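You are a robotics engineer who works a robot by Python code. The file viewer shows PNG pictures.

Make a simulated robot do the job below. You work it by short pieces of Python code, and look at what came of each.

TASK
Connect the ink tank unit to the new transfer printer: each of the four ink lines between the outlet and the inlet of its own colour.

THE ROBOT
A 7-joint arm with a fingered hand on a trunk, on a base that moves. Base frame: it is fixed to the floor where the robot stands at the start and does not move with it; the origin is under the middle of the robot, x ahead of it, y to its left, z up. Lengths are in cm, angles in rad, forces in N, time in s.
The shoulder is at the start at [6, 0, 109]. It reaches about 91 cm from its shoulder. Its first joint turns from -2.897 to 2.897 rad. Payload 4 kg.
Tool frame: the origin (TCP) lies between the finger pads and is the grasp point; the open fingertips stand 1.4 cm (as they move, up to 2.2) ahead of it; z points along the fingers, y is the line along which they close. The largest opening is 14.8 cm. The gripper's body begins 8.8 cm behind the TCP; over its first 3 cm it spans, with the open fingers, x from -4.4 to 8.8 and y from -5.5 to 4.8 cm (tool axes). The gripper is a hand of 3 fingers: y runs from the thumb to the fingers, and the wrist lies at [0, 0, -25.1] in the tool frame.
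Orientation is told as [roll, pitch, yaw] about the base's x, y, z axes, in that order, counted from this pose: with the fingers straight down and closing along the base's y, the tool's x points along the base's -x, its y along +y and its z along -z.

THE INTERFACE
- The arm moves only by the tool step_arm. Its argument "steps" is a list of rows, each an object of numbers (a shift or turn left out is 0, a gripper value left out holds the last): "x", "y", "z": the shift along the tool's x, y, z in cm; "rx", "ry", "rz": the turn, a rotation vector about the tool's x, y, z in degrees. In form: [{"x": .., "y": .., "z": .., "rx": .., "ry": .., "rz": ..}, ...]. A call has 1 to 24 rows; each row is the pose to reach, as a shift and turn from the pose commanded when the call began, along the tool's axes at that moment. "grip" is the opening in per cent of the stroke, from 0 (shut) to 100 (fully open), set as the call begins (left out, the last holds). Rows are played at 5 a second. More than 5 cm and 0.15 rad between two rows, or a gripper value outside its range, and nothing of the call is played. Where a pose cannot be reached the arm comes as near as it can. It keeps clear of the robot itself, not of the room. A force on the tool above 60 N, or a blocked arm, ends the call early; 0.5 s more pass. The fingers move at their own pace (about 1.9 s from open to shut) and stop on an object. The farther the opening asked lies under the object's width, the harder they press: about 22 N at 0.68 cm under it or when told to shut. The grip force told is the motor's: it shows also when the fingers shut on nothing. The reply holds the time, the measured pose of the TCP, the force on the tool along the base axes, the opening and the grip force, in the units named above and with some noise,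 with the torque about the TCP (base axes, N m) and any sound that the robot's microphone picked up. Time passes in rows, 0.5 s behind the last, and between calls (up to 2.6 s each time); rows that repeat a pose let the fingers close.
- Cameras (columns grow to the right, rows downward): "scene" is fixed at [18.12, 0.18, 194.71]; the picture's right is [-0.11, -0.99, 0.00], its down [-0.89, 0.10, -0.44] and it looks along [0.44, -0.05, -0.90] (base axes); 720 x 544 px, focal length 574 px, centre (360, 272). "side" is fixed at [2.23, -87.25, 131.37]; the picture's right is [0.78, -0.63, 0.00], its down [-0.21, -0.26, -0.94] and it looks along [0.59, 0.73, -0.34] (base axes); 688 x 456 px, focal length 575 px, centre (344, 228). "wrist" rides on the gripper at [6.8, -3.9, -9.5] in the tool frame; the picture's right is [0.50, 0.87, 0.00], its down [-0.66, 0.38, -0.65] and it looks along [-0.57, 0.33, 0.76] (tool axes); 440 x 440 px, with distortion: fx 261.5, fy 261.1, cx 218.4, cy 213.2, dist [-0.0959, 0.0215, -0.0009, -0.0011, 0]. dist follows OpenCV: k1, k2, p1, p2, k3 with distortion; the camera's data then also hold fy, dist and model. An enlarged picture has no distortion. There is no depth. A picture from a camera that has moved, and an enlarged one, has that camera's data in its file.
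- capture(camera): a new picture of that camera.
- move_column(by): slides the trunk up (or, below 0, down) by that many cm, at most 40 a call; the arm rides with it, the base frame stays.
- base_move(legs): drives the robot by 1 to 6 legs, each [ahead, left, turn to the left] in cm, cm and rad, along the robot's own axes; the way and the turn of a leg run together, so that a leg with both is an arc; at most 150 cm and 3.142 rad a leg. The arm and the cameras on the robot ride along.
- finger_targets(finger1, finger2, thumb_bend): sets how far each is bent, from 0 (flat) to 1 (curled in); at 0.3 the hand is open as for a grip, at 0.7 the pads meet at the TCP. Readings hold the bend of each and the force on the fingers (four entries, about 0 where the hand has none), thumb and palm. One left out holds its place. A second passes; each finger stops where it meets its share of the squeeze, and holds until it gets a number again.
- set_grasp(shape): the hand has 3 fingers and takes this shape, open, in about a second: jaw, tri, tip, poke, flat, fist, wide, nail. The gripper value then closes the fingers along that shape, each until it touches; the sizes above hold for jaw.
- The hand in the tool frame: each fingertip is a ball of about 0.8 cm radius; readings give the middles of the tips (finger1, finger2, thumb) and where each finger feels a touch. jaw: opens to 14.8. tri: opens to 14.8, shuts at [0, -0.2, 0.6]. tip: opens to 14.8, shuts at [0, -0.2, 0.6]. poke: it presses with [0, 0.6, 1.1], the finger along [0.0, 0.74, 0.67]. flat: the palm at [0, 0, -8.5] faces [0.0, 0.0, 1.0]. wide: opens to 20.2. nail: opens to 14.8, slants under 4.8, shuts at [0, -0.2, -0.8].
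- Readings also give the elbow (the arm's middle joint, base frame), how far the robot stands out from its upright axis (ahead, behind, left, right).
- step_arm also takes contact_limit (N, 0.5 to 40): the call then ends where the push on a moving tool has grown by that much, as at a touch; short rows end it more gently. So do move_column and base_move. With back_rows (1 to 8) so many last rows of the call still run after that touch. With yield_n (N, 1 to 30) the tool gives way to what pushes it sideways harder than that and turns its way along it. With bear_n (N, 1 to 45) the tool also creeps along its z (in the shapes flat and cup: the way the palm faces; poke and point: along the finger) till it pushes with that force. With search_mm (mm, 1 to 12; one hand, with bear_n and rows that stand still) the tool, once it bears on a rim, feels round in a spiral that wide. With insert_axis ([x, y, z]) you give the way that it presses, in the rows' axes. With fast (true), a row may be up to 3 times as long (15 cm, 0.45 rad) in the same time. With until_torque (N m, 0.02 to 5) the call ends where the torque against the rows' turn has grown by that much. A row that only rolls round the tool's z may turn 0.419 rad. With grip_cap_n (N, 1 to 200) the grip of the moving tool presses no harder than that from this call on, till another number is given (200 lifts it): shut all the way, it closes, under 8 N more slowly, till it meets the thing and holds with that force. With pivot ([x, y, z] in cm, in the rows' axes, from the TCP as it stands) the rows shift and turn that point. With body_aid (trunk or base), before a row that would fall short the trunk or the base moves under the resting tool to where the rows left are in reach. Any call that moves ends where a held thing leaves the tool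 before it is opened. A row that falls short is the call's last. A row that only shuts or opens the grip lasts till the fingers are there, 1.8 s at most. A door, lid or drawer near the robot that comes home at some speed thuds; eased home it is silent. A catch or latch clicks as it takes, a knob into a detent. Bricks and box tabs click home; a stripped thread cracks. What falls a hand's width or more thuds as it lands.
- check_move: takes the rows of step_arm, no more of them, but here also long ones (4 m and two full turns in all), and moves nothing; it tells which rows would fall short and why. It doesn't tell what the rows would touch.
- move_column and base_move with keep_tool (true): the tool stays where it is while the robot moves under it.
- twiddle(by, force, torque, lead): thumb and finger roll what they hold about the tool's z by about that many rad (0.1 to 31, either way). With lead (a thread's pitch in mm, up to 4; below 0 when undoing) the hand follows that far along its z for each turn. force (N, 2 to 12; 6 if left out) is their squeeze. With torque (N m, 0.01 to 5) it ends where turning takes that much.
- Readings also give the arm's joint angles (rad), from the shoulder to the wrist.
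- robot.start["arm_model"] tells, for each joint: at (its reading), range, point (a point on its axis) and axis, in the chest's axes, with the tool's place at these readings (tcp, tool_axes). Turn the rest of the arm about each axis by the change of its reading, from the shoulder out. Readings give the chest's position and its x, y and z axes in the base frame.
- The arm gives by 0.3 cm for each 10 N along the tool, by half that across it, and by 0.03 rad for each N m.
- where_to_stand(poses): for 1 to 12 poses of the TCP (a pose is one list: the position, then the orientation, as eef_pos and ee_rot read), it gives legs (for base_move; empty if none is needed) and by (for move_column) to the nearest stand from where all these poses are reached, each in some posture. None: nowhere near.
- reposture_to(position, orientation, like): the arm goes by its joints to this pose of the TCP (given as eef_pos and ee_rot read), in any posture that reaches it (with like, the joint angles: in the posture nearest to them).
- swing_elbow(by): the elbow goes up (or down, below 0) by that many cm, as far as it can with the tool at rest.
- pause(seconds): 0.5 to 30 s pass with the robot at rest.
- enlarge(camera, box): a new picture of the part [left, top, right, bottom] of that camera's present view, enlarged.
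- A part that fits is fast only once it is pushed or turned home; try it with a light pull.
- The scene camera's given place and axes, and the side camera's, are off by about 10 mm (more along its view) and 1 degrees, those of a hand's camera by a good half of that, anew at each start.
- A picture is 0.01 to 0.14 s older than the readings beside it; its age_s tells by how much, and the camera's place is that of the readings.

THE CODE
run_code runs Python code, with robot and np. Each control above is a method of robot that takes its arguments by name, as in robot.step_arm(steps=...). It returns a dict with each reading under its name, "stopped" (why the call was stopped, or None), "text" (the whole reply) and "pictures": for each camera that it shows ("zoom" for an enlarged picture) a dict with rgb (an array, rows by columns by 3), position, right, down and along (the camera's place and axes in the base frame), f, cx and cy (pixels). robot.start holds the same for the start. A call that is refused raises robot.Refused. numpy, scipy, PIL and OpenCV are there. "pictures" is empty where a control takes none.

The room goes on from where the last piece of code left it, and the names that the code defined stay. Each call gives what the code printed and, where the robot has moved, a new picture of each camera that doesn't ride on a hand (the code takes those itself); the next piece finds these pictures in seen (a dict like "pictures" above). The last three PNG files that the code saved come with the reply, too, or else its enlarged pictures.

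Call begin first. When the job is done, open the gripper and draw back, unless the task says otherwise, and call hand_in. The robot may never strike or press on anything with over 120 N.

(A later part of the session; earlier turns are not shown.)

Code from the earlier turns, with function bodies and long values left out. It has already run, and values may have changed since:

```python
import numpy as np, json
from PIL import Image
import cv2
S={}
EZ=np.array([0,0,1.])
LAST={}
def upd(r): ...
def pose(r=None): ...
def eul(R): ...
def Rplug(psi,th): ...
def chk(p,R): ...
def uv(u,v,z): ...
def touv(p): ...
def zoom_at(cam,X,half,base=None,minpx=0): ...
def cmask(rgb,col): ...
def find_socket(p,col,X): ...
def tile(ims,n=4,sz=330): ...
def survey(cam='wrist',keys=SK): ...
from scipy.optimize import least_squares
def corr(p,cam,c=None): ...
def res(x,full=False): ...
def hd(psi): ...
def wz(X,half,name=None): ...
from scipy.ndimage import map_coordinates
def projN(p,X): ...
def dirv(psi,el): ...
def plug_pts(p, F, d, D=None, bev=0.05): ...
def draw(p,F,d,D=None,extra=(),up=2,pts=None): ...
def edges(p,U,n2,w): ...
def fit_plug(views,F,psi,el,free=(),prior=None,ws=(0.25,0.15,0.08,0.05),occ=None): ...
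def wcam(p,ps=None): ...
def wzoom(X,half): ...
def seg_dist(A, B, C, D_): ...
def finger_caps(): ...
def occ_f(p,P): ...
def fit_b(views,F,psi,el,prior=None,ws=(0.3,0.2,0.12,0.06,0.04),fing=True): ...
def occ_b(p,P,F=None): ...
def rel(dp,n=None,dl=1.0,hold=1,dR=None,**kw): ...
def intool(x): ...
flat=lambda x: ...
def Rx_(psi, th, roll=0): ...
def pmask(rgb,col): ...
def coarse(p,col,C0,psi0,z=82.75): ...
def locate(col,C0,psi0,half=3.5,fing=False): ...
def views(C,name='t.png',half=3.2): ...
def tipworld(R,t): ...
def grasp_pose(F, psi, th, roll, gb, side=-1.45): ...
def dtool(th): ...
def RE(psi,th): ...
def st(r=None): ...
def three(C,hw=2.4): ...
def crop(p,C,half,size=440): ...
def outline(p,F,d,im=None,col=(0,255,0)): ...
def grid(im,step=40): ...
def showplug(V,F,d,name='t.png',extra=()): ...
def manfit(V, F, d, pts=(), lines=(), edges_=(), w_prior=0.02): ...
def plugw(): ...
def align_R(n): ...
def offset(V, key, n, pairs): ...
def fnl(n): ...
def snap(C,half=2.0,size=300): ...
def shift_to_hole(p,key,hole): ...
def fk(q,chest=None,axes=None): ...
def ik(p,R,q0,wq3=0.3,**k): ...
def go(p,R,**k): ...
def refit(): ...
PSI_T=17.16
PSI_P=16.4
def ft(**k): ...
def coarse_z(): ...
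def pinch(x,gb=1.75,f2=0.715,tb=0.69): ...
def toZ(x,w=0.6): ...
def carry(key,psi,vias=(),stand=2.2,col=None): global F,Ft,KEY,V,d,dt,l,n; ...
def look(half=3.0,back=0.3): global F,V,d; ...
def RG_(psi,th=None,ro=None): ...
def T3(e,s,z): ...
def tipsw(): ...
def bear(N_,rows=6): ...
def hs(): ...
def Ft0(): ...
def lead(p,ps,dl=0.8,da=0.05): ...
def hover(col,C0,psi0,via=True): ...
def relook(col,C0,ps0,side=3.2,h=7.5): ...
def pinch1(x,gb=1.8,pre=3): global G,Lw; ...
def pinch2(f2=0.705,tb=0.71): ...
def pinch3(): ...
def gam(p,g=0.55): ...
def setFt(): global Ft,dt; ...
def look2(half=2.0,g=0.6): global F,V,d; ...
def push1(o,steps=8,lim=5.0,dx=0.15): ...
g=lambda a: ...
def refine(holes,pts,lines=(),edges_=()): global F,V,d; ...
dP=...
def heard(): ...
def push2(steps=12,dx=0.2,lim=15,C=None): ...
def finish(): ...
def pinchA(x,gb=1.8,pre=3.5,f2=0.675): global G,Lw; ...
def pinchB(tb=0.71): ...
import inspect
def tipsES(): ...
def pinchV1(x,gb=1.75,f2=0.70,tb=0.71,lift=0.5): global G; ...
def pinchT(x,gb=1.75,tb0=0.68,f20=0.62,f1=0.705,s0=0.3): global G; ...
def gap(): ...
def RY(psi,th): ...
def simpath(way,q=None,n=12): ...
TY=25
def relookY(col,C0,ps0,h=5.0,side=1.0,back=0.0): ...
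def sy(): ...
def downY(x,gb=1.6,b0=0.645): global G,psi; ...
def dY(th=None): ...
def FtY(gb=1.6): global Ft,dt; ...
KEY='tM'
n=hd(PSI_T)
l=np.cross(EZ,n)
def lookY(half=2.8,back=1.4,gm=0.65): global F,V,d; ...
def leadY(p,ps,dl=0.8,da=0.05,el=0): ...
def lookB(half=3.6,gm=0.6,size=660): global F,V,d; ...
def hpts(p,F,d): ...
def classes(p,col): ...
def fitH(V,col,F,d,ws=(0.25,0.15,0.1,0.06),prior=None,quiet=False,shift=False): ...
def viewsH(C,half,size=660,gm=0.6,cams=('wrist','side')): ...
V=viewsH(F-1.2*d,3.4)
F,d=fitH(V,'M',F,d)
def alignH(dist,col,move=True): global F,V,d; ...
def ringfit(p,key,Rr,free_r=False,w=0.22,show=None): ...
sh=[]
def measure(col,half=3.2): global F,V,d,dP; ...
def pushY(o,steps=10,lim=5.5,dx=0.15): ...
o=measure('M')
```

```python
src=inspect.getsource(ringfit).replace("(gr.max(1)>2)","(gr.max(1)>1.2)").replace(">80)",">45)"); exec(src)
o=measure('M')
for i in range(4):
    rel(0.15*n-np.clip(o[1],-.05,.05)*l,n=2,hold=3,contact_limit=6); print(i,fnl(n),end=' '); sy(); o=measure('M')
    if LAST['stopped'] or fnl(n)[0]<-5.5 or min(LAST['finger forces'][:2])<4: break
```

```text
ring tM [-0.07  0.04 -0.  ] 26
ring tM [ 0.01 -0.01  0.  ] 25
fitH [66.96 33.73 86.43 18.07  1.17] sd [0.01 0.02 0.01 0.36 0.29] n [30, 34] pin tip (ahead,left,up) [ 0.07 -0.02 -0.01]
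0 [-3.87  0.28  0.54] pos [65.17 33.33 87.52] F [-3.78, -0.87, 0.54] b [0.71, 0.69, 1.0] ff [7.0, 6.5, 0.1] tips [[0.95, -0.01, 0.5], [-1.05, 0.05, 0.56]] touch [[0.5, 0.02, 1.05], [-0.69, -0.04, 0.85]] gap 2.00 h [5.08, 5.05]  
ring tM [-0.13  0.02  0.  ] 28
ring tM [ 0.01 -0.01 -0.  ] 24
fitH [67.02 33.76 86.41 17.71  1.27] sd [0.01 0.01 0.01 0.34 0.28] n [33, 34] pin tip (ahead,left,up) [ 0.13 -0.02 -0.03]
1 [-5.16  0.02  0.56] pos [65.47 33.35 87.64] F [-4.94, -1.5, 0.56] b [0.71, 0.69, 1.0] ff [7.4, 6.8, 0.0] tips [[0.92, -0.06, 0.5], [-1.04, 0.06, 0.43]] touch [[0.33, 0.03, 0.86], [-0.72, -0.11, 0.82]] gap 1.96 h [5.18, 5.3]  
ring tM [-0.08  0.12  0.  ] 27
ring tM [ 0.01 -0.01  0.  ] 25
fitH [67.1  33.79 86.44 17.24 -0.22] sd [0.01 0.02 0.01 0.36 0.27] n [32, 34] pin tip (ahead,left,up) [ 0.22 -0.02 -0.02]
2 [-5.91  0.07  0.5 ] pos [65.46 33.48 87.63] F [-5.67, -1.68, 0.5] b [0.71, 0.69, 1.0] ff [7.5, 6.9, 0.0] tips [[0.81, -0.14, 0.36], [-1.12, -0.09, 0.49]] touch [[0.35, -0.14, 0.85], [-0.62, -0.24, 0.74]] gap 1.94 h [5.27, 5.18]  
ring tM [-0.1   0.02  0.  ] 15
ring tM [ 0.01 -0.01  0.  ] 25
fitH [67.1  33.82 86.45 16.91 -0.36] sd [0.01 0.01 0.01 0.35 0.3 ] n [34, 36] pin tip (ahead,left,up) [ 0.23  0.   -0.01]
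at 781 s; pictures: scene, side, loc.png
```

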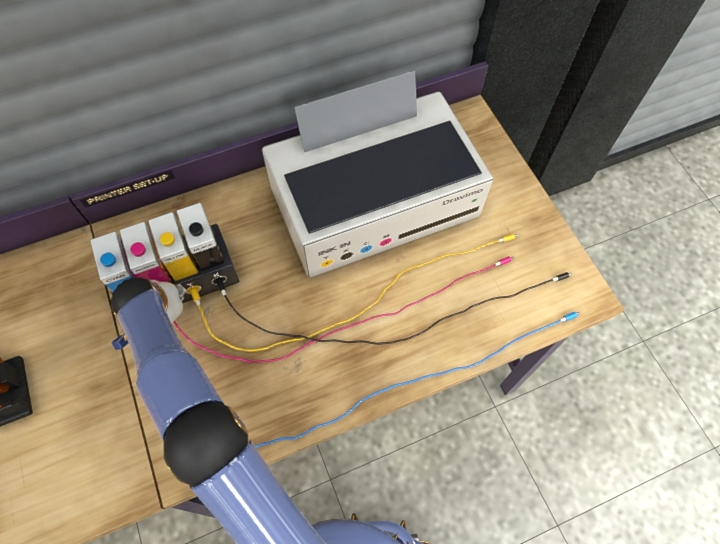

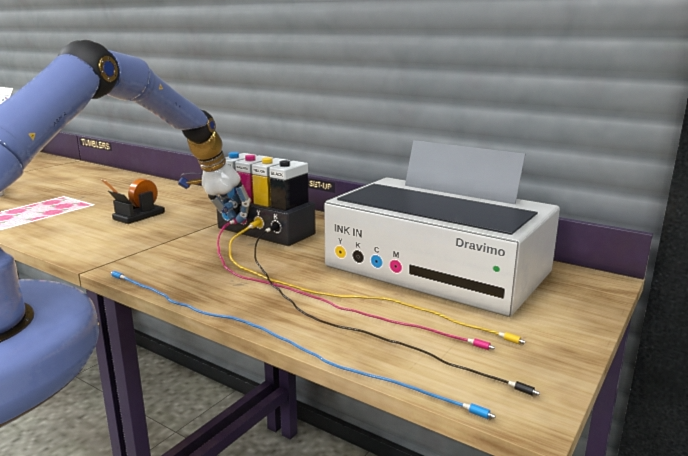

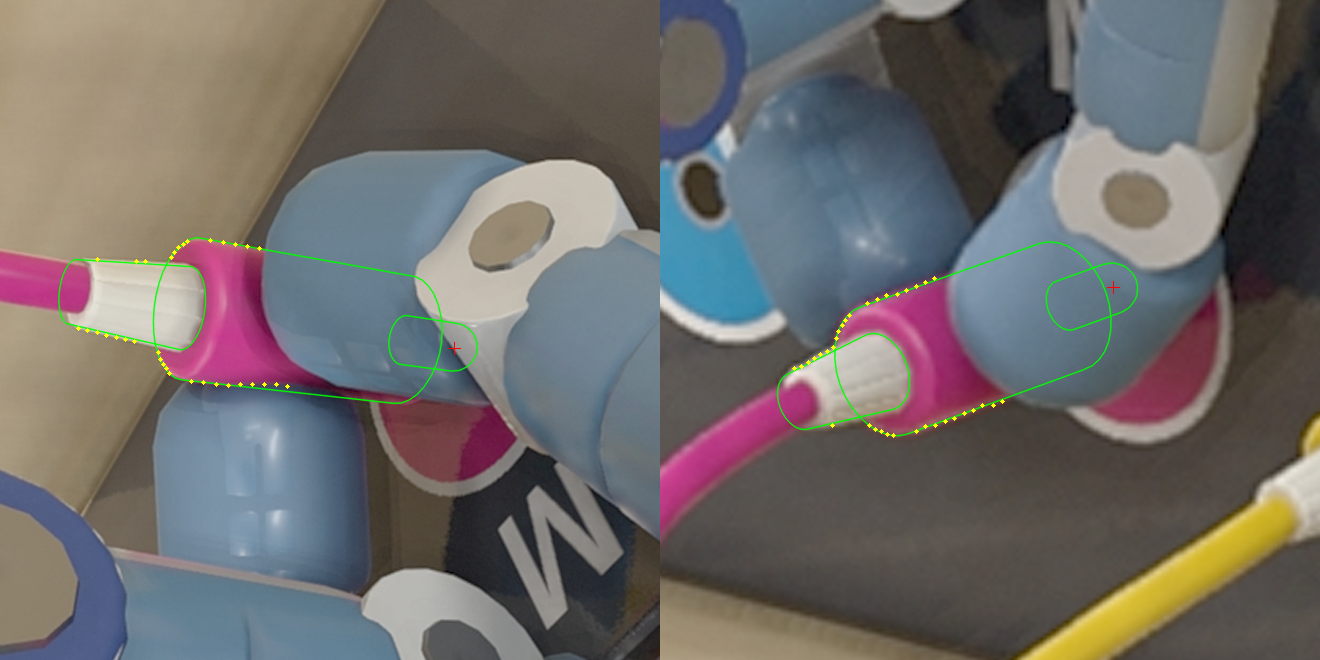

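```python
for i in range(4):
    rel(0.15*n,n=2,hold=3,contact_limit=6); print(i,fnl(n),end=' '); sy(); o=measure('M')
    if LAST['stopped'] or fnl(n)[0]<-7.8 or min(LAST['finger forces'][:2])<5: break
```

```text
0 [-6.4   0.36  0.85] pos [65.57 33.47 87.57] F [-6.22, -1.54, 0.85] b [0.71, 0.7, 1.0] ff [7.5, 6.6, 0.0] tips [[0.81, -0.14, 0.36], [-1.12, -0.09, 0.49]] touch [[0.37, -0.08, 0.95], [-0.71, -0.26, 0.58]] gap 1.94 h [5.21, 5.12]  
ring tM [-0.1  -0.01  0.  ] 13
ring tM [ 0.01 -0.   -0.  ] 24
fitH [67.14 33.8  86.44 17.66  0.63] sd [0.01 0.01 0.01 0.33 0.26] n [33, 35] pin tip (ahead,left,up) [ 0.27 -0.01 -0.01]
1 [-6.79  0.2   0.38] pos [65.71 33.46 87.61] F [-6.55, -1.81, 0.38] b [0.71, 0.7, 1.0] ff [7.8, 6.9, 0.0] tips [[0.9, -0.28, 0.43], [-1.12, -0.09, 0.49]] touch [[0.4, -0.23, 1.03], [-0.59, -0.2, 0.67]] gap 2.03 h [5.13, 5.16]  
ring: too few
ring tM [ 0.01 -0.01  0.  ] 19
fitH [67.1  33.7  86.45 17.59  2.16] sd [0.01 0.01 0.01 0.34 0.31] n [33, 37] pin tip (ahead,left,up) [ 0.19 -0.1   0.02]
2 [-7.3   0.65  0.01] pos [65.9  33.57 87.47] F [-7.17, -1.53, 0.01] b [0.71, 0.7, 1.0] ff [8.2, 7.3, 0.1] tips [[0.9, -0.28, 0.43], [-1.12, -0.09, 0.49]] touch [[0.43, -0.18, 1.01], [-0.55, -0.18, 0.81]] gap 2.03 h [4.99, 5.02]  
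ring: too few
ring tM [ 0.01 -0.01  0.  ] 18
fitH [67.11 33.83 86.36 18.31  2.97] sd [0.01 0.01 0.01 0.33 0.26] n [35, 39] pin tip (ahead,left,up) [ 0.24  0.03 -0.05]
3 [-7.67 -0.3   0.37] pos [66.03 33.56 87.6 ] F [-7.24, -2.55, 0.37] b [0.71, 0.7, 1.0] ff [8.0, 7.6, 0.0] tips [[0.9, -0.28, 0.43], [-1.08, -0.17, 0.53]] touch [[0.35, -0.23, 1.05], [-0.61, -0.25, 0.9]] gap 1.99 h [5.12, 5.08]  
ring: too few
ring tM [ 0.02 -0.01  0.  ] 18
fitH [67.13 33.71 86.41 17.61  4.03] sd [0.01 0.01 0.01 0.31 0.29] n [38, 40] pin tip (ahead,left,up) [ 0.22 -0.1   0.02]
at 786 s; pictures: scene, side, loc.png
```

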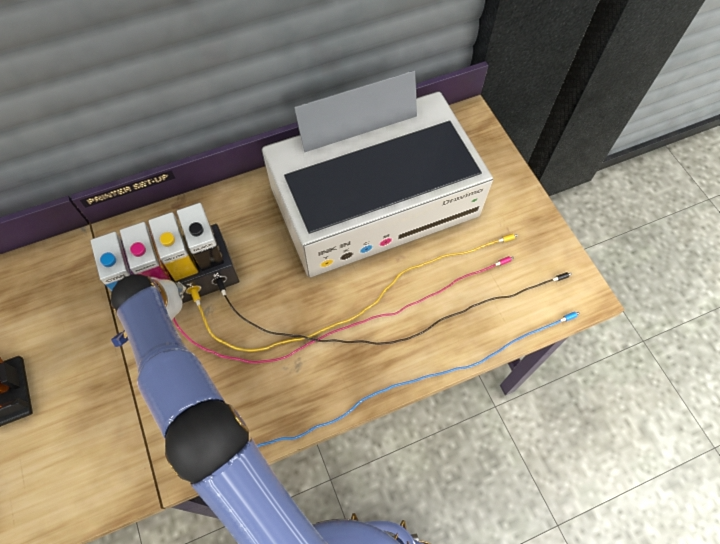

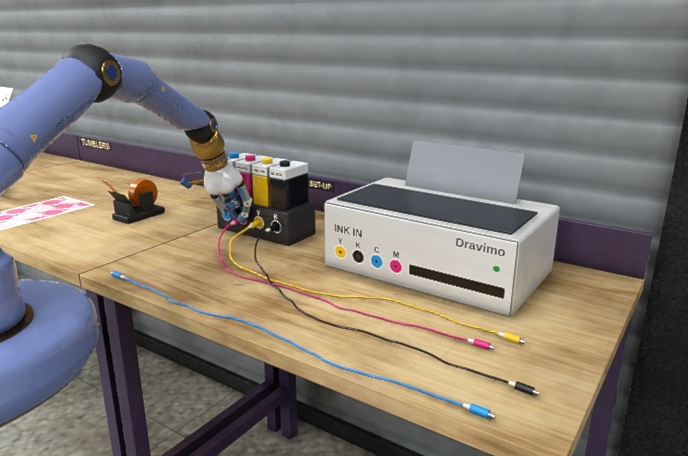

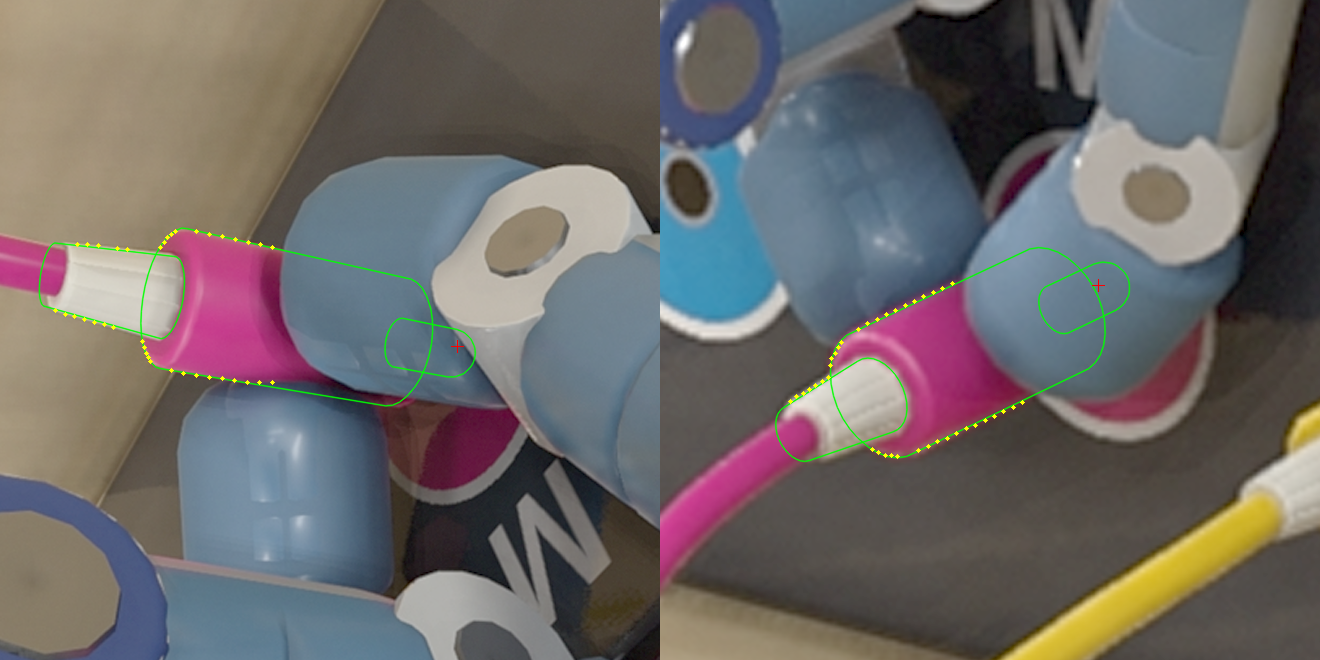

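```python
for i in range(8):
    rel(-0.15*n,n=2,hold=2); 
    if fnl(n)[0]>-2.0: break
print(fnl(n)); sy()
ft(finger1=0.66,finger2=0.66); upd(robot.pause(seconds=0.5)); sy()
F0=S[KEY]-0.65*n; V=viewsH(F0-1.2*n,3.2); V=[ringfit(p,KEY,1.40)[0] for p in V]; F,d=fitH(V,'M',F0,dirv(PSI_T,5))
```

```text
[-1.78  0.03  0.98]
pos [65.82 33.71 87.49] F [-1.71, -0.5, 0.98] b [0.71, 0.69, 1.0] ff [6.3, 7.1, 0.0] tips [[0.85, -0.04, 0.48], [-1.17, 0.06, 0.65]] touch [[0.44, 0.07, 1.25], [-0.7, 0.05, 1.09]] gap 2.03 h [5.06, 4.94]  
pos [65.76 33.46 87.48] F [-4.02, -0.13, -1.29] b [0.68, 0.66, 1.0] ff [3.8, 0.0, 0.0] tips [[1.19, 0.76, 0.39], [-1.35, 0.68, 0.53]] touch [[2.75, 2.46, -0.58], None] gap 2.55 h [5.42, 5.28]  
ring tM [-0.01  0.1  -0.  ] 13
ring tM [ 0.01 -0.    0.  ] 24
fitH [67.21 33.85 86.4  17.35  4.73] sd [0.01 0.01 0.01 0.21 0.18] n [58, 48] pin tip (ahead,left,up) [0.34 0.01 0.02]
at 790 s; pictures: scene, side, loc.png
```

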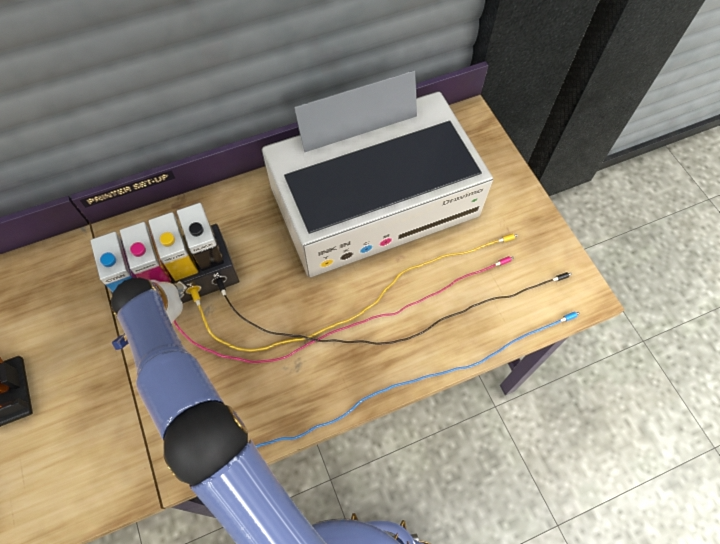

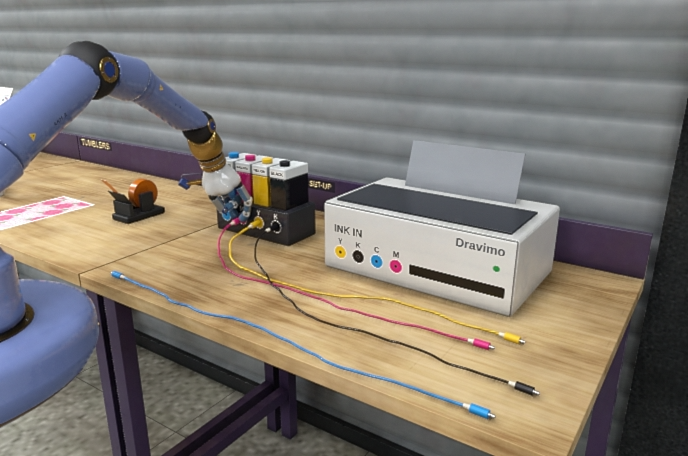

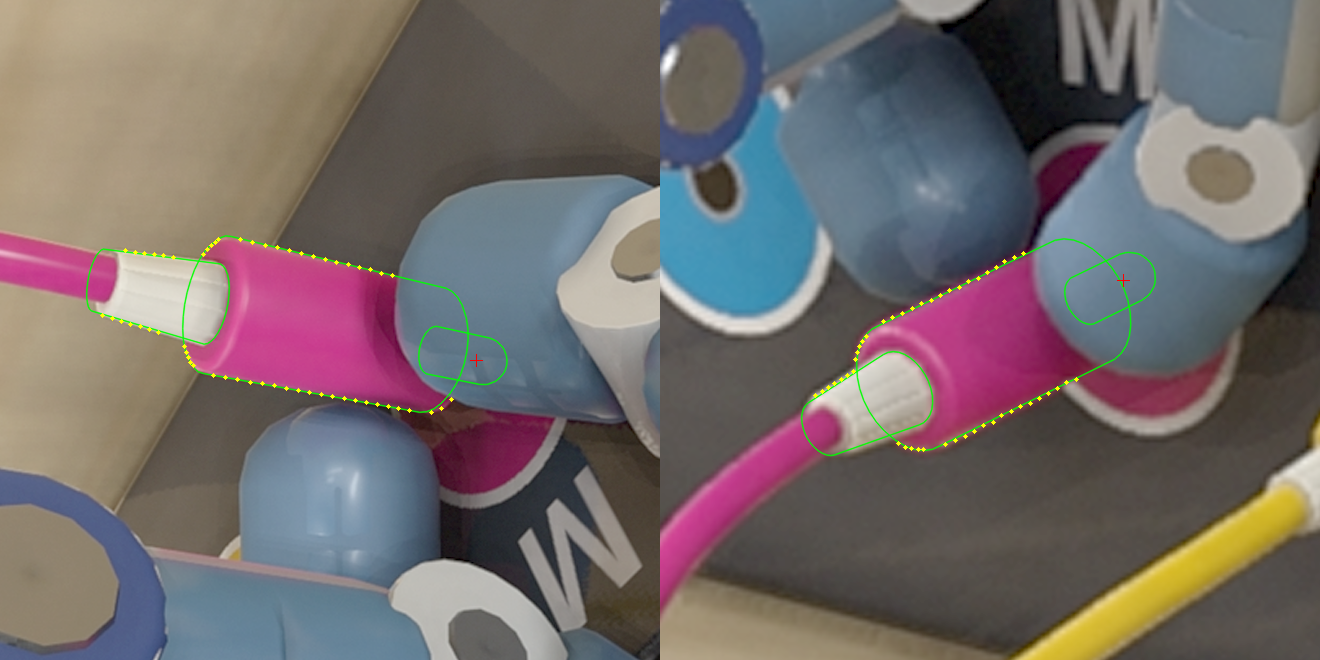

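```python
rel(-0.9*n+0.1*EZ,n=4,hold=2); sy()
PN=np.array([0,0.15,0.55])
def neckY(col,back=3.3,up=0.08,b=0.76):
    global F,d,V,dP,N0
    ft(finger1=0.65,finger2=0.65)
    R=RY(PSI_T if KEY[0]=='t' else PSI_P,TY); N0=F-back*d+up*EZ; P=pose()[0]; tg=N0-R@PN
    go(np.r_[tg[:2],P[2]],R,dl=0.5,da=0.04,contact_limit=3); go(tg,R,dl=0.3,contact_limit=3); upd(robot.pause(seconds=0.5))
    V=viewsH(F-1.6*d,3.3); w0=V[0]['position'].copy(); V=[ringfit(p,KEY,1.40)[0] for p in V]; dP=V[0]['position']-w0; F,d=fitH(V,col,F,d)
    N0=F-back*d+up*EZ; P,R=pose(); e=N0-(P+dP+R@PN); print('err',np.array([e@n,e@l,e[2]]))
    rel(e,n=3,hold=3,contact_limit=3); sy()
neckY('M'); ims=[g(snap(N0+n,3,330))]
ft(finger1=0.685,finger2=0.685); sy(); ims.append(g(snap(N0+n,3,330)))
Image.fromarray(np.hstack(ims)).save('t.png')
```

```text
pos [65.04 33.35 87.64] F [-0.38, -0.15, -0.14] b [0.66, 0.66, 1.0] ff [0.0, 0.1, 0.0] tips [[1.33, 0.73, 0.58], [-1.27, 0.83, 0.7]] touch [None, None] gap 2.60 h [5.4, 5.33]  
ring tM [-0.02  0.12  0.  ] 35
ring tM [ 0.01 -0.    0.  ] 29
fitH [67.17 33.85 86.4  17.47  4.94] sd [0.01 0.01 0.01 0.25 0.21] n [36, 32] pin tip (ahead,left,up) [0.31 0.03 0.02]
err [-0.18 -0.04 -0.17]
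pos [63.71 32.71 86.62] F [-0.14, 0.3, -0.12] b [0.65, 0.65, 0.99] ff [0.0, 0.0, 0.0] tips [[1.53, 0.82, 0.57], [-1.48, 0.91, 0.65]] touch [None, None] gap 3.01 h [4.49, 4.44]  
pos [63.64 32.63 86.67] F [-0.17, -0.26, 0.85] b [0.69, 0.7, 1.0] ff [5.0, 5.9, 0.1] tips [[0.88, 0.39, 0.66], [-0.92, 0.33, 0.61]] touch [[0.54, 0.71, 0.81], [-0.48, 0.64, 0.77]] gap 1.80 h [4.27, 4.29]
at 799 s; pictures: scene, side, loc.png, t.png
```

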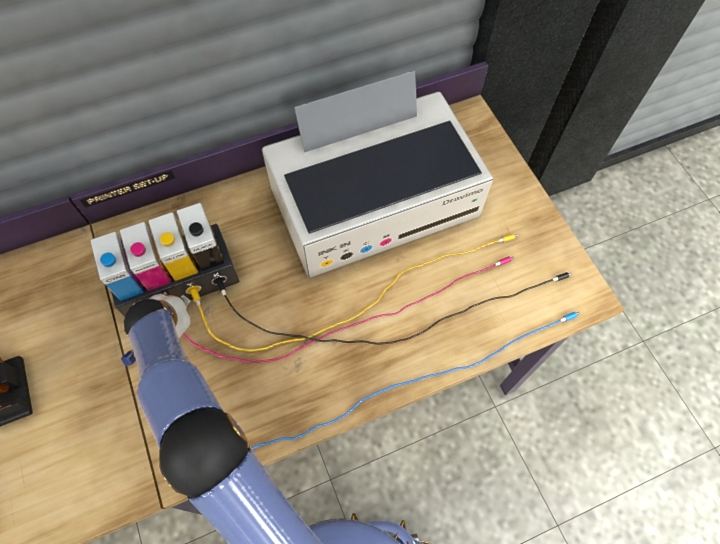

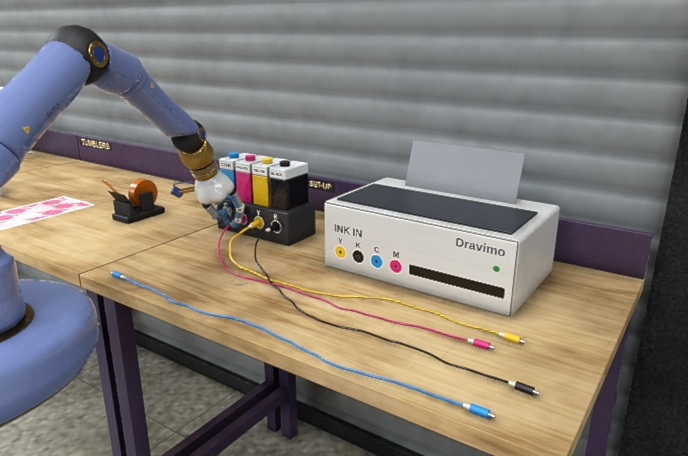

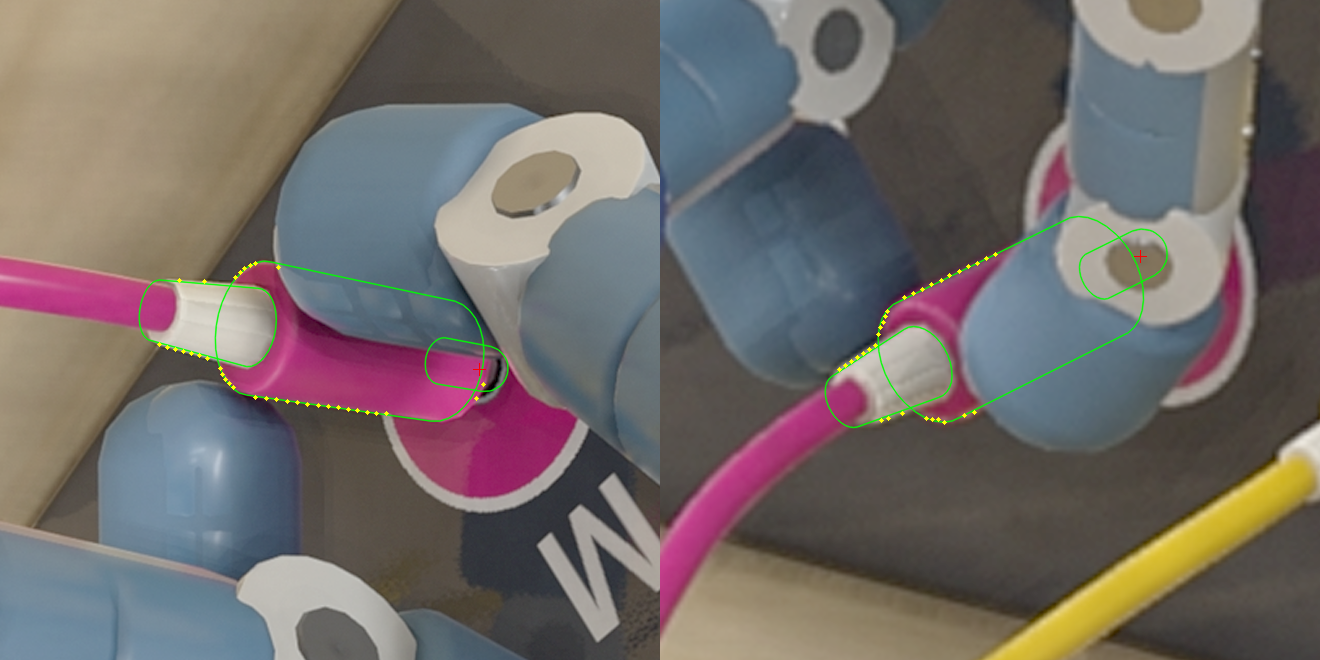

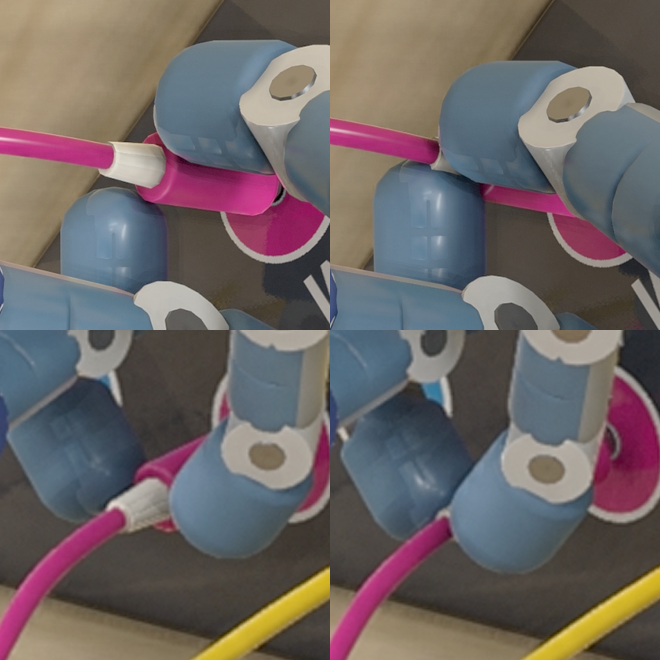

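```python
def pushN(steps=14,lim=14,dx=0.15):
    C=S[KEY]-2.0*n; ims=[]; snapped=False
    for i in range(steps):
        f=fnl(n); c=np.clip(0.04*np.where(abs(f[1:])>1.2,f[1:],0),-0.12,0.12)
        rel(dx*n+c[0]*l+c[1]*EZ,n=2,hold=3,contact_limit=10); t=tipsw(); m=(t[0]+t[1])/2-S[KEY]
        print(i,fnl(n),'tips at',np.array([m@n,m@l,m[2]]),'gap %.2f'%np.linalg.norm(t[0]-t[1]),LAST['finger forces'][:2],heard(),LAST['stopped'] or ''); ims.append(g(snap(C,2.8,260)))
        if any('snap' in h or 'click' in h for h in heard()): snapped=True
        if LAST['stopped'] or fnl(n)[0]<-lim or (snapped and fnl(n)[0]<-10) or min(LAST['finger forces'][:2])<2 or np.linalg.norm(t[0]-t[1])>2.3: break
    Image.fromarray(tile(ims[-10:],min(5,len(ims)),260)).save('t.png'); return snapped
rel(0.2*EZ+0.05*n,n=3,hold=3,contact_limit=3); sy()
print(pushN(steps=8,lim=9))
```

```text
pos [63.63 32.74 86.72] F [-2.35, -0.15, -0.12] b [0.7, 0.7, 1.0] ff [5.7, 6.0, 0.1] tips [[0.89, 0.45, 0.61], [-0.91, 0.21, 0.66]] touch [[0.37, 0.7, 0.83], [-0.44, 0.47, 0.83]] gap 1.82 h [4.39, 4.24]  
0 [-3.76  0.45  0.72] tips at [-3.79 -0.   -0.  ] gap 1.85 [6.3, 6.3] [] 
1 [-2.64 -0.79  0.14] tips at [-3.1   0.1  -0.13] gap 2.59 [1.6, 1.5] [] stopped in row 5: the held thing left the tool; the commanded pose is now the measured one
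False
at 803 s; pictures: scene, side, t.png
```

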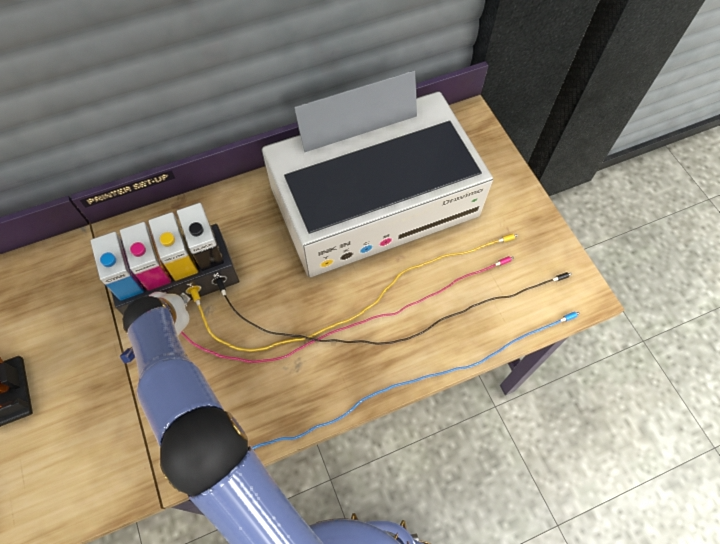

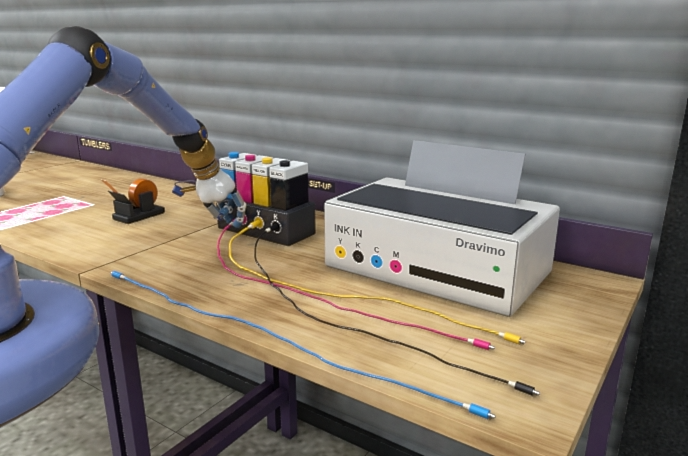

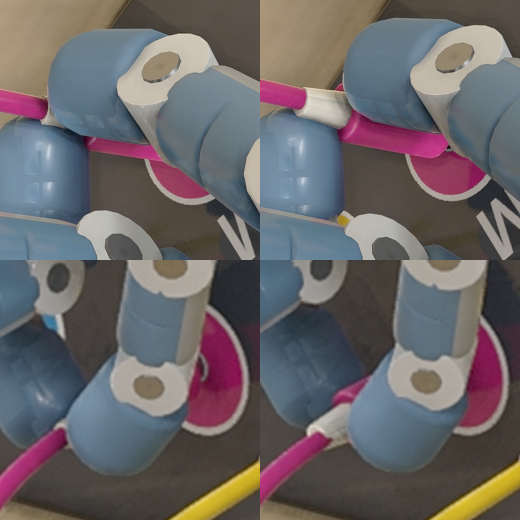

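```python
rel(-0.6*n,n=3,hold=2); sy()
ft(finger1=0.77,finger2=0.77); upd(robot.pause(seconds=0.5)); sy()
Image.fromarray(g(snap(S[KEY]-2*n,3,330))).save('t2.png')
if min(LAST['finger forces'][:2])>4: print(pushN(steps=10,lim=9))
```

```text
pos [63.21 32.56 86.62] F [-8.02, -3.11, 0.03] b [0.7, 0.64, 1.0] ff [4.7, 3.9, 0.0] tips [[0.6, 0.94, 0.38], [-1.38, 1.2, 0.71]] touch [[0.2, 1.19, 1.27], [-0.9, 1.45, 1.05]] gap 2.02 h [4.7, 4.51]  
pos [63.52 32.78 86.78] F [1.34, 0.01, 0.4] b [0.72, 0.68, 1.0] ff [4.0, 4.6, 0.0] tips [[0.46, 0.13, 0.24], [-1.08, 0.49, 0.52]] touch [[-0.01, 0.31, 0.9], [-0.73, 0.73, 0.85]] gap 1.61 h [4.65, 4.54]
at 806 s; pictures: scene, side, t2.png
```

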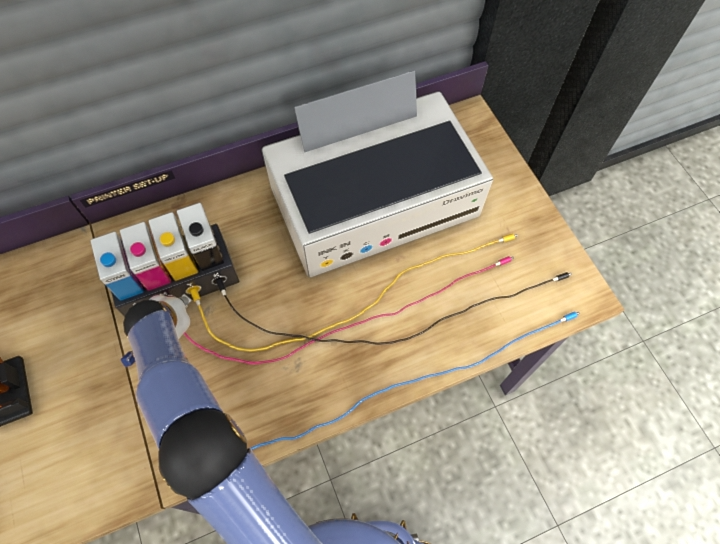

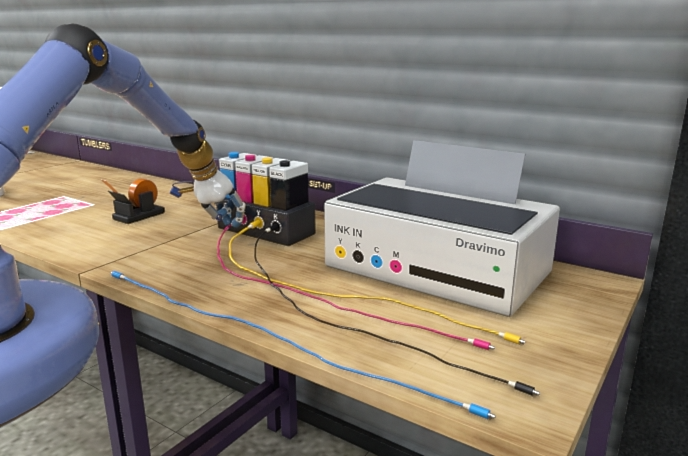

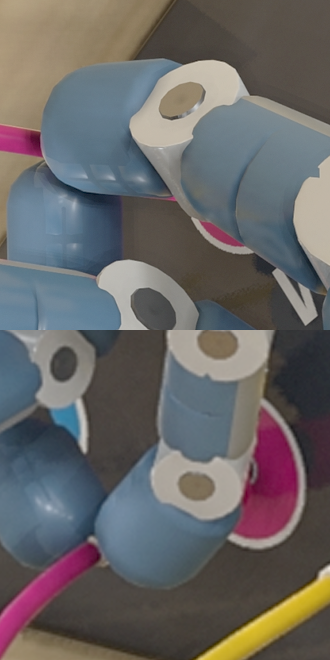

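```python
V=viewsH(S[KEY]-1.8*n,3.4,cams=('wrist','side')); showplug(V,S[KEY]-0.6*n,dirv(PSI_T,5),extra=[S[KEY]]); upd(robot.pause(seconds=1)); sy(); print(fnl(n))
t=LAST['touch']; P,R=pose()
for k in (0,1):
    if t[k] is not None: q=P+R@np.array(t[k])-S[KEY]; print(np.array([q@n,q@l,q[2]]))
```

```text
pos [63.52 32.78 86.78] F [1.25, 0.05, 0.63] b [0.72, 0.68, 1.0] ff [4.1, 4.7, 0.0] tips [[0.46, 0.13, 0.24], [-1.08, 0.49, 0.52]] touch [[-0.07, 0.32, 0.86], [-0.7, 0.71, 0.84]] gap 1.61 h [4.65, 4.54]  
[ 1.21 -0.32  0.63]
[-3.74  0.01 -0.32]
[-3.4  -0.62 -0.14]
at 807 s; pictures: scene, side, t.png
```

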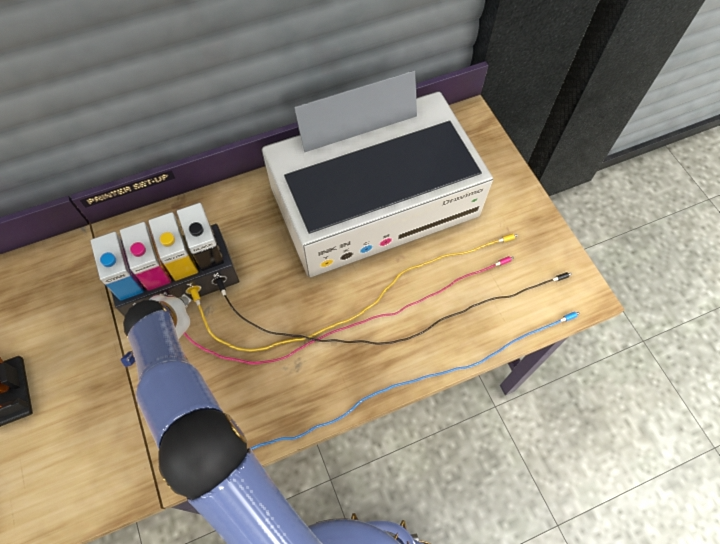

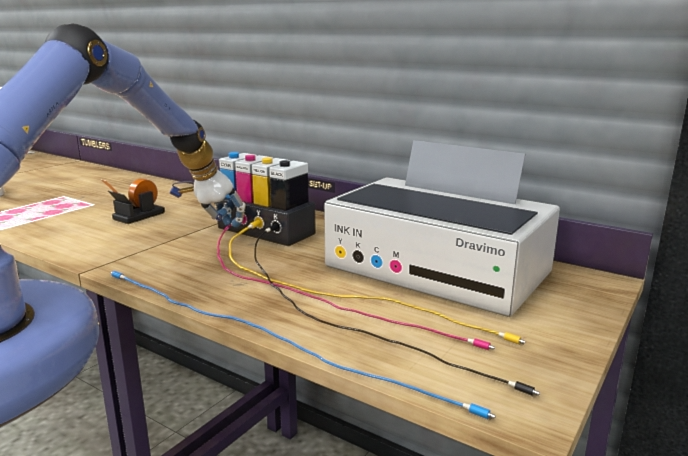

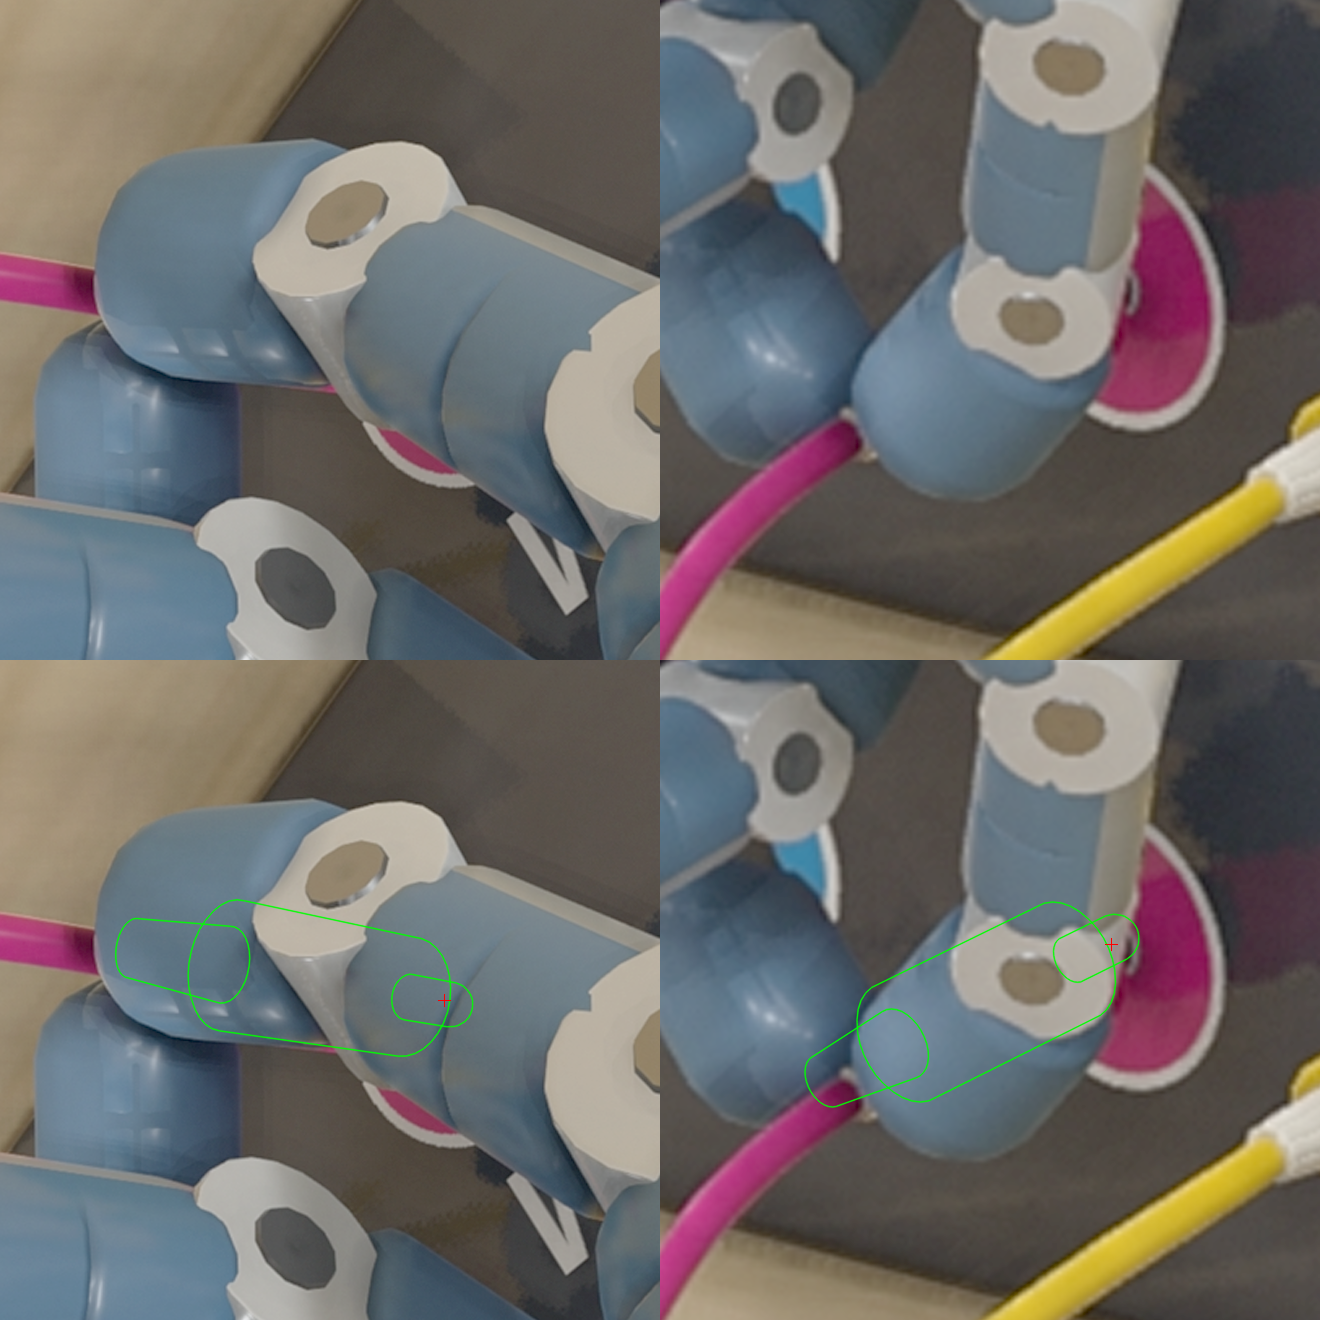

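```python
rel(0.27*l+0.12*EZ+0.15*n,n=3,hold=3,contact_limit=3); sy()
print(pushN(steps=12,lim=13))
```

```text
pos [63.4  32.98 86.99] F [-1.1, -1.23, -0.56] b [0.73, 0.68, 1.0] ff [3.3, 5.6, 0.0] tips [[0.42, 0.04, 0.21], [-1.22, 0.37, 0.51]] touch [[-0.06, 0.22, 0.87], [-0.88, 0.64, 0.97]] gap 1.70 h [4.85, 4.71]  
0 [-2.38 -0.82 -0.74] tips at [-4.03 -0.05  0.28] gap 1.67 [3.4, 5.9] [] 
1 [-3.92 -0.54 -1.19] tips at [-3.79  0.02  0.27] gap 1.73 [3.8, 6.5] [] 
2 [-4.79 -1.    0.41] tips at [-3.97 -0.11  0.22] gap 1.72 [3.9, 6.8] [] 
3 [-6.72 -0.79 -0.63] tips at [-3.97 -0.22  0.15] gap 1.81 [4.5, 7.5] [] 
4 [-6.67 -0.99 -0.45] tips at [-3.81 -0.04  0.11] gap 1.76 [4.3, 7.4] [] 
5 [-7.41 -1.29  0.09] tips at [-3.85 -0.07  0.15] gap 1.83 [4.4, 8.5] [] 
6 [-9.33 -0.97  0.  ] tips at [-3.83 -0.09  0.15] gap 1.72 [5.7, 9.0] [] 
7 [-10.8   -0.74   0.44] tips at [-3.67 -0.15  0.23] gap 1.66 [6.4, 9.8] [] 
8 [-12.76  -1.16   0.76] tips at [-3.67 -0.14  0.12] gap 1.64 [7.4, 10.6] [] 
9 [-13.11  -1.36   1.63] tips at [-3.67 -0.18  0.19] gap 1.64 [8.1, 11.2] [] 
False
at 821 s; pictures: scene, side, t.png
```

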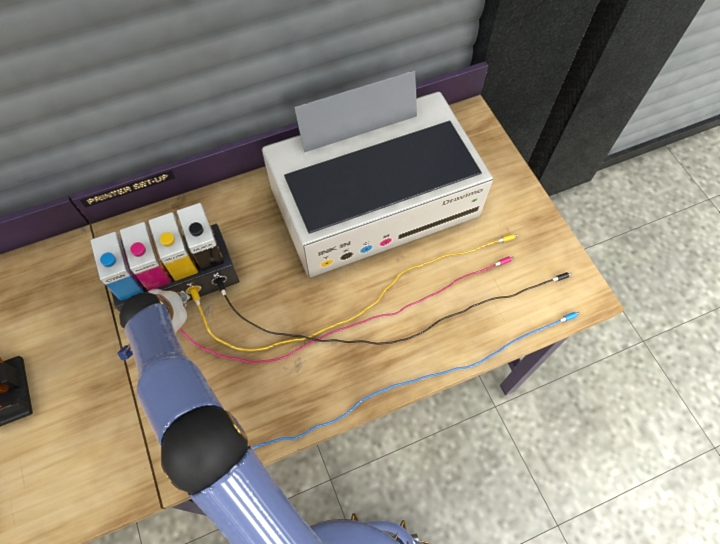

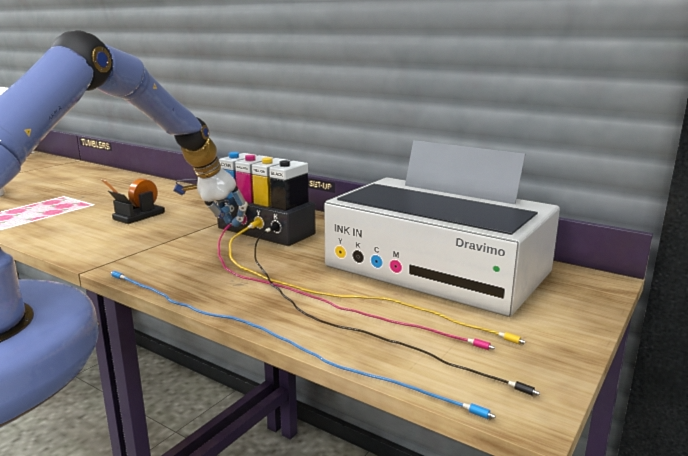

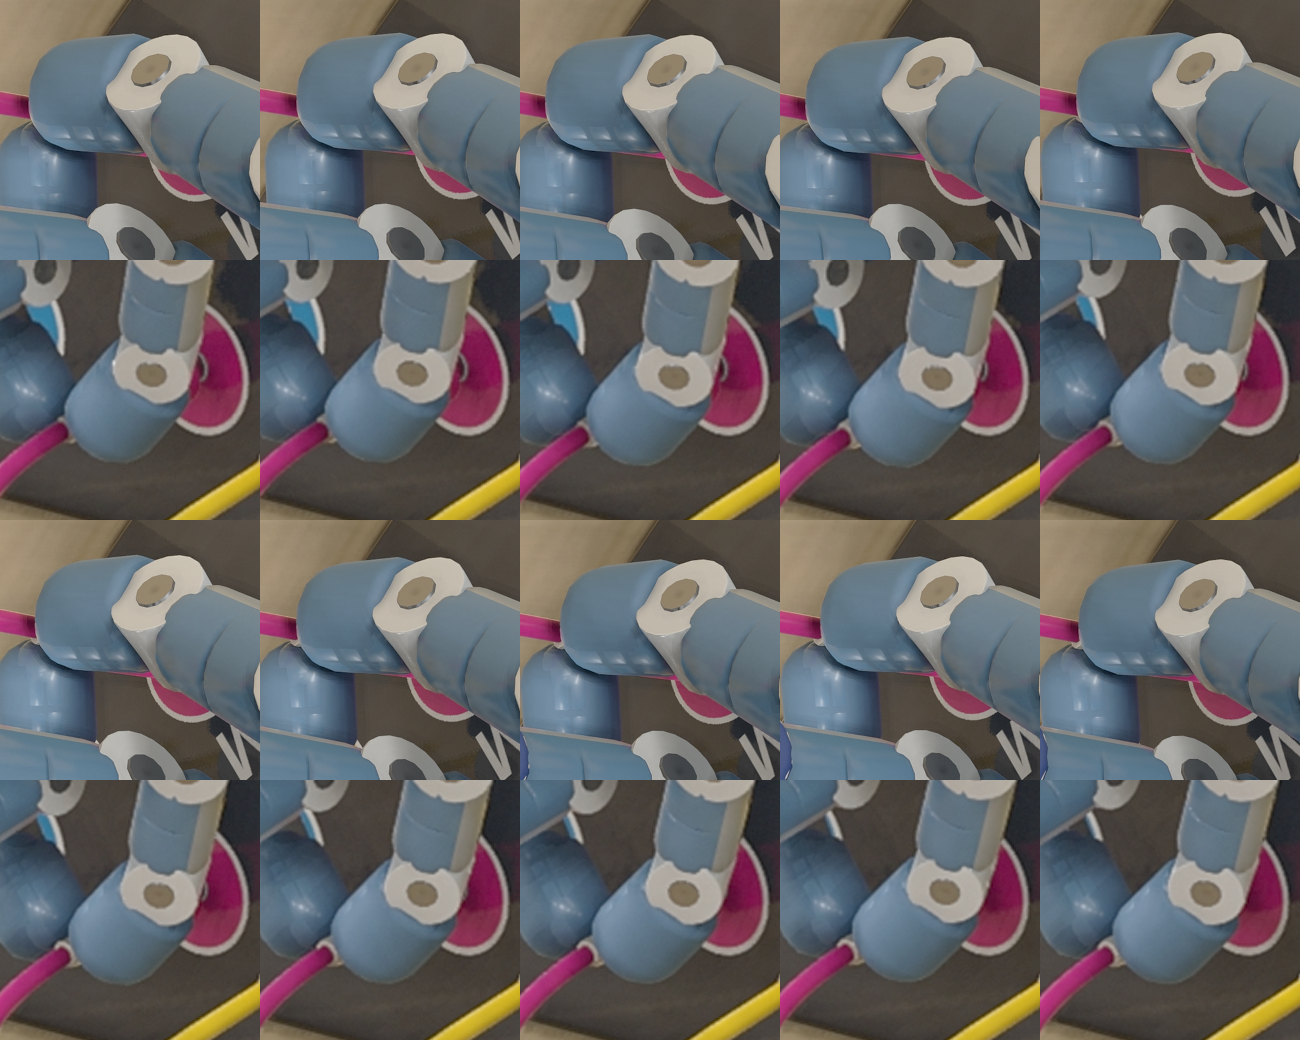

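```python
def neckend():
    V=viewsH(S[KEY]-2.4*n,2.6,size=520); Fh=S[KEY]-0.45*n; showplug(V,Fh,n,'t2.png',extra=[S[KEY]])
rel(-0.3*n+0.12*l,n=3,hold=2); rel(0.16*l,n=2,hold=3); sy(); print(fnl(n)); neckend()
```

```text
pos [64.41 33.53 87.16] F [-8.05, -4.15, 0.04] b [0.74, 0.71, 1.0] ff [5.2, 9.0, 0.0] tips [[0.34, -0.35, 0.01], [-1.19, -0.23, 0.2]] touch [[-0.06, -0.23, 0.8], [-0.94, 0.15, 0.54]] gap 1.55 h [5.03, 4.91]  
[-8.92 -1.59  0.04]
at 823 s; pictures: scene, side, t2.png
```

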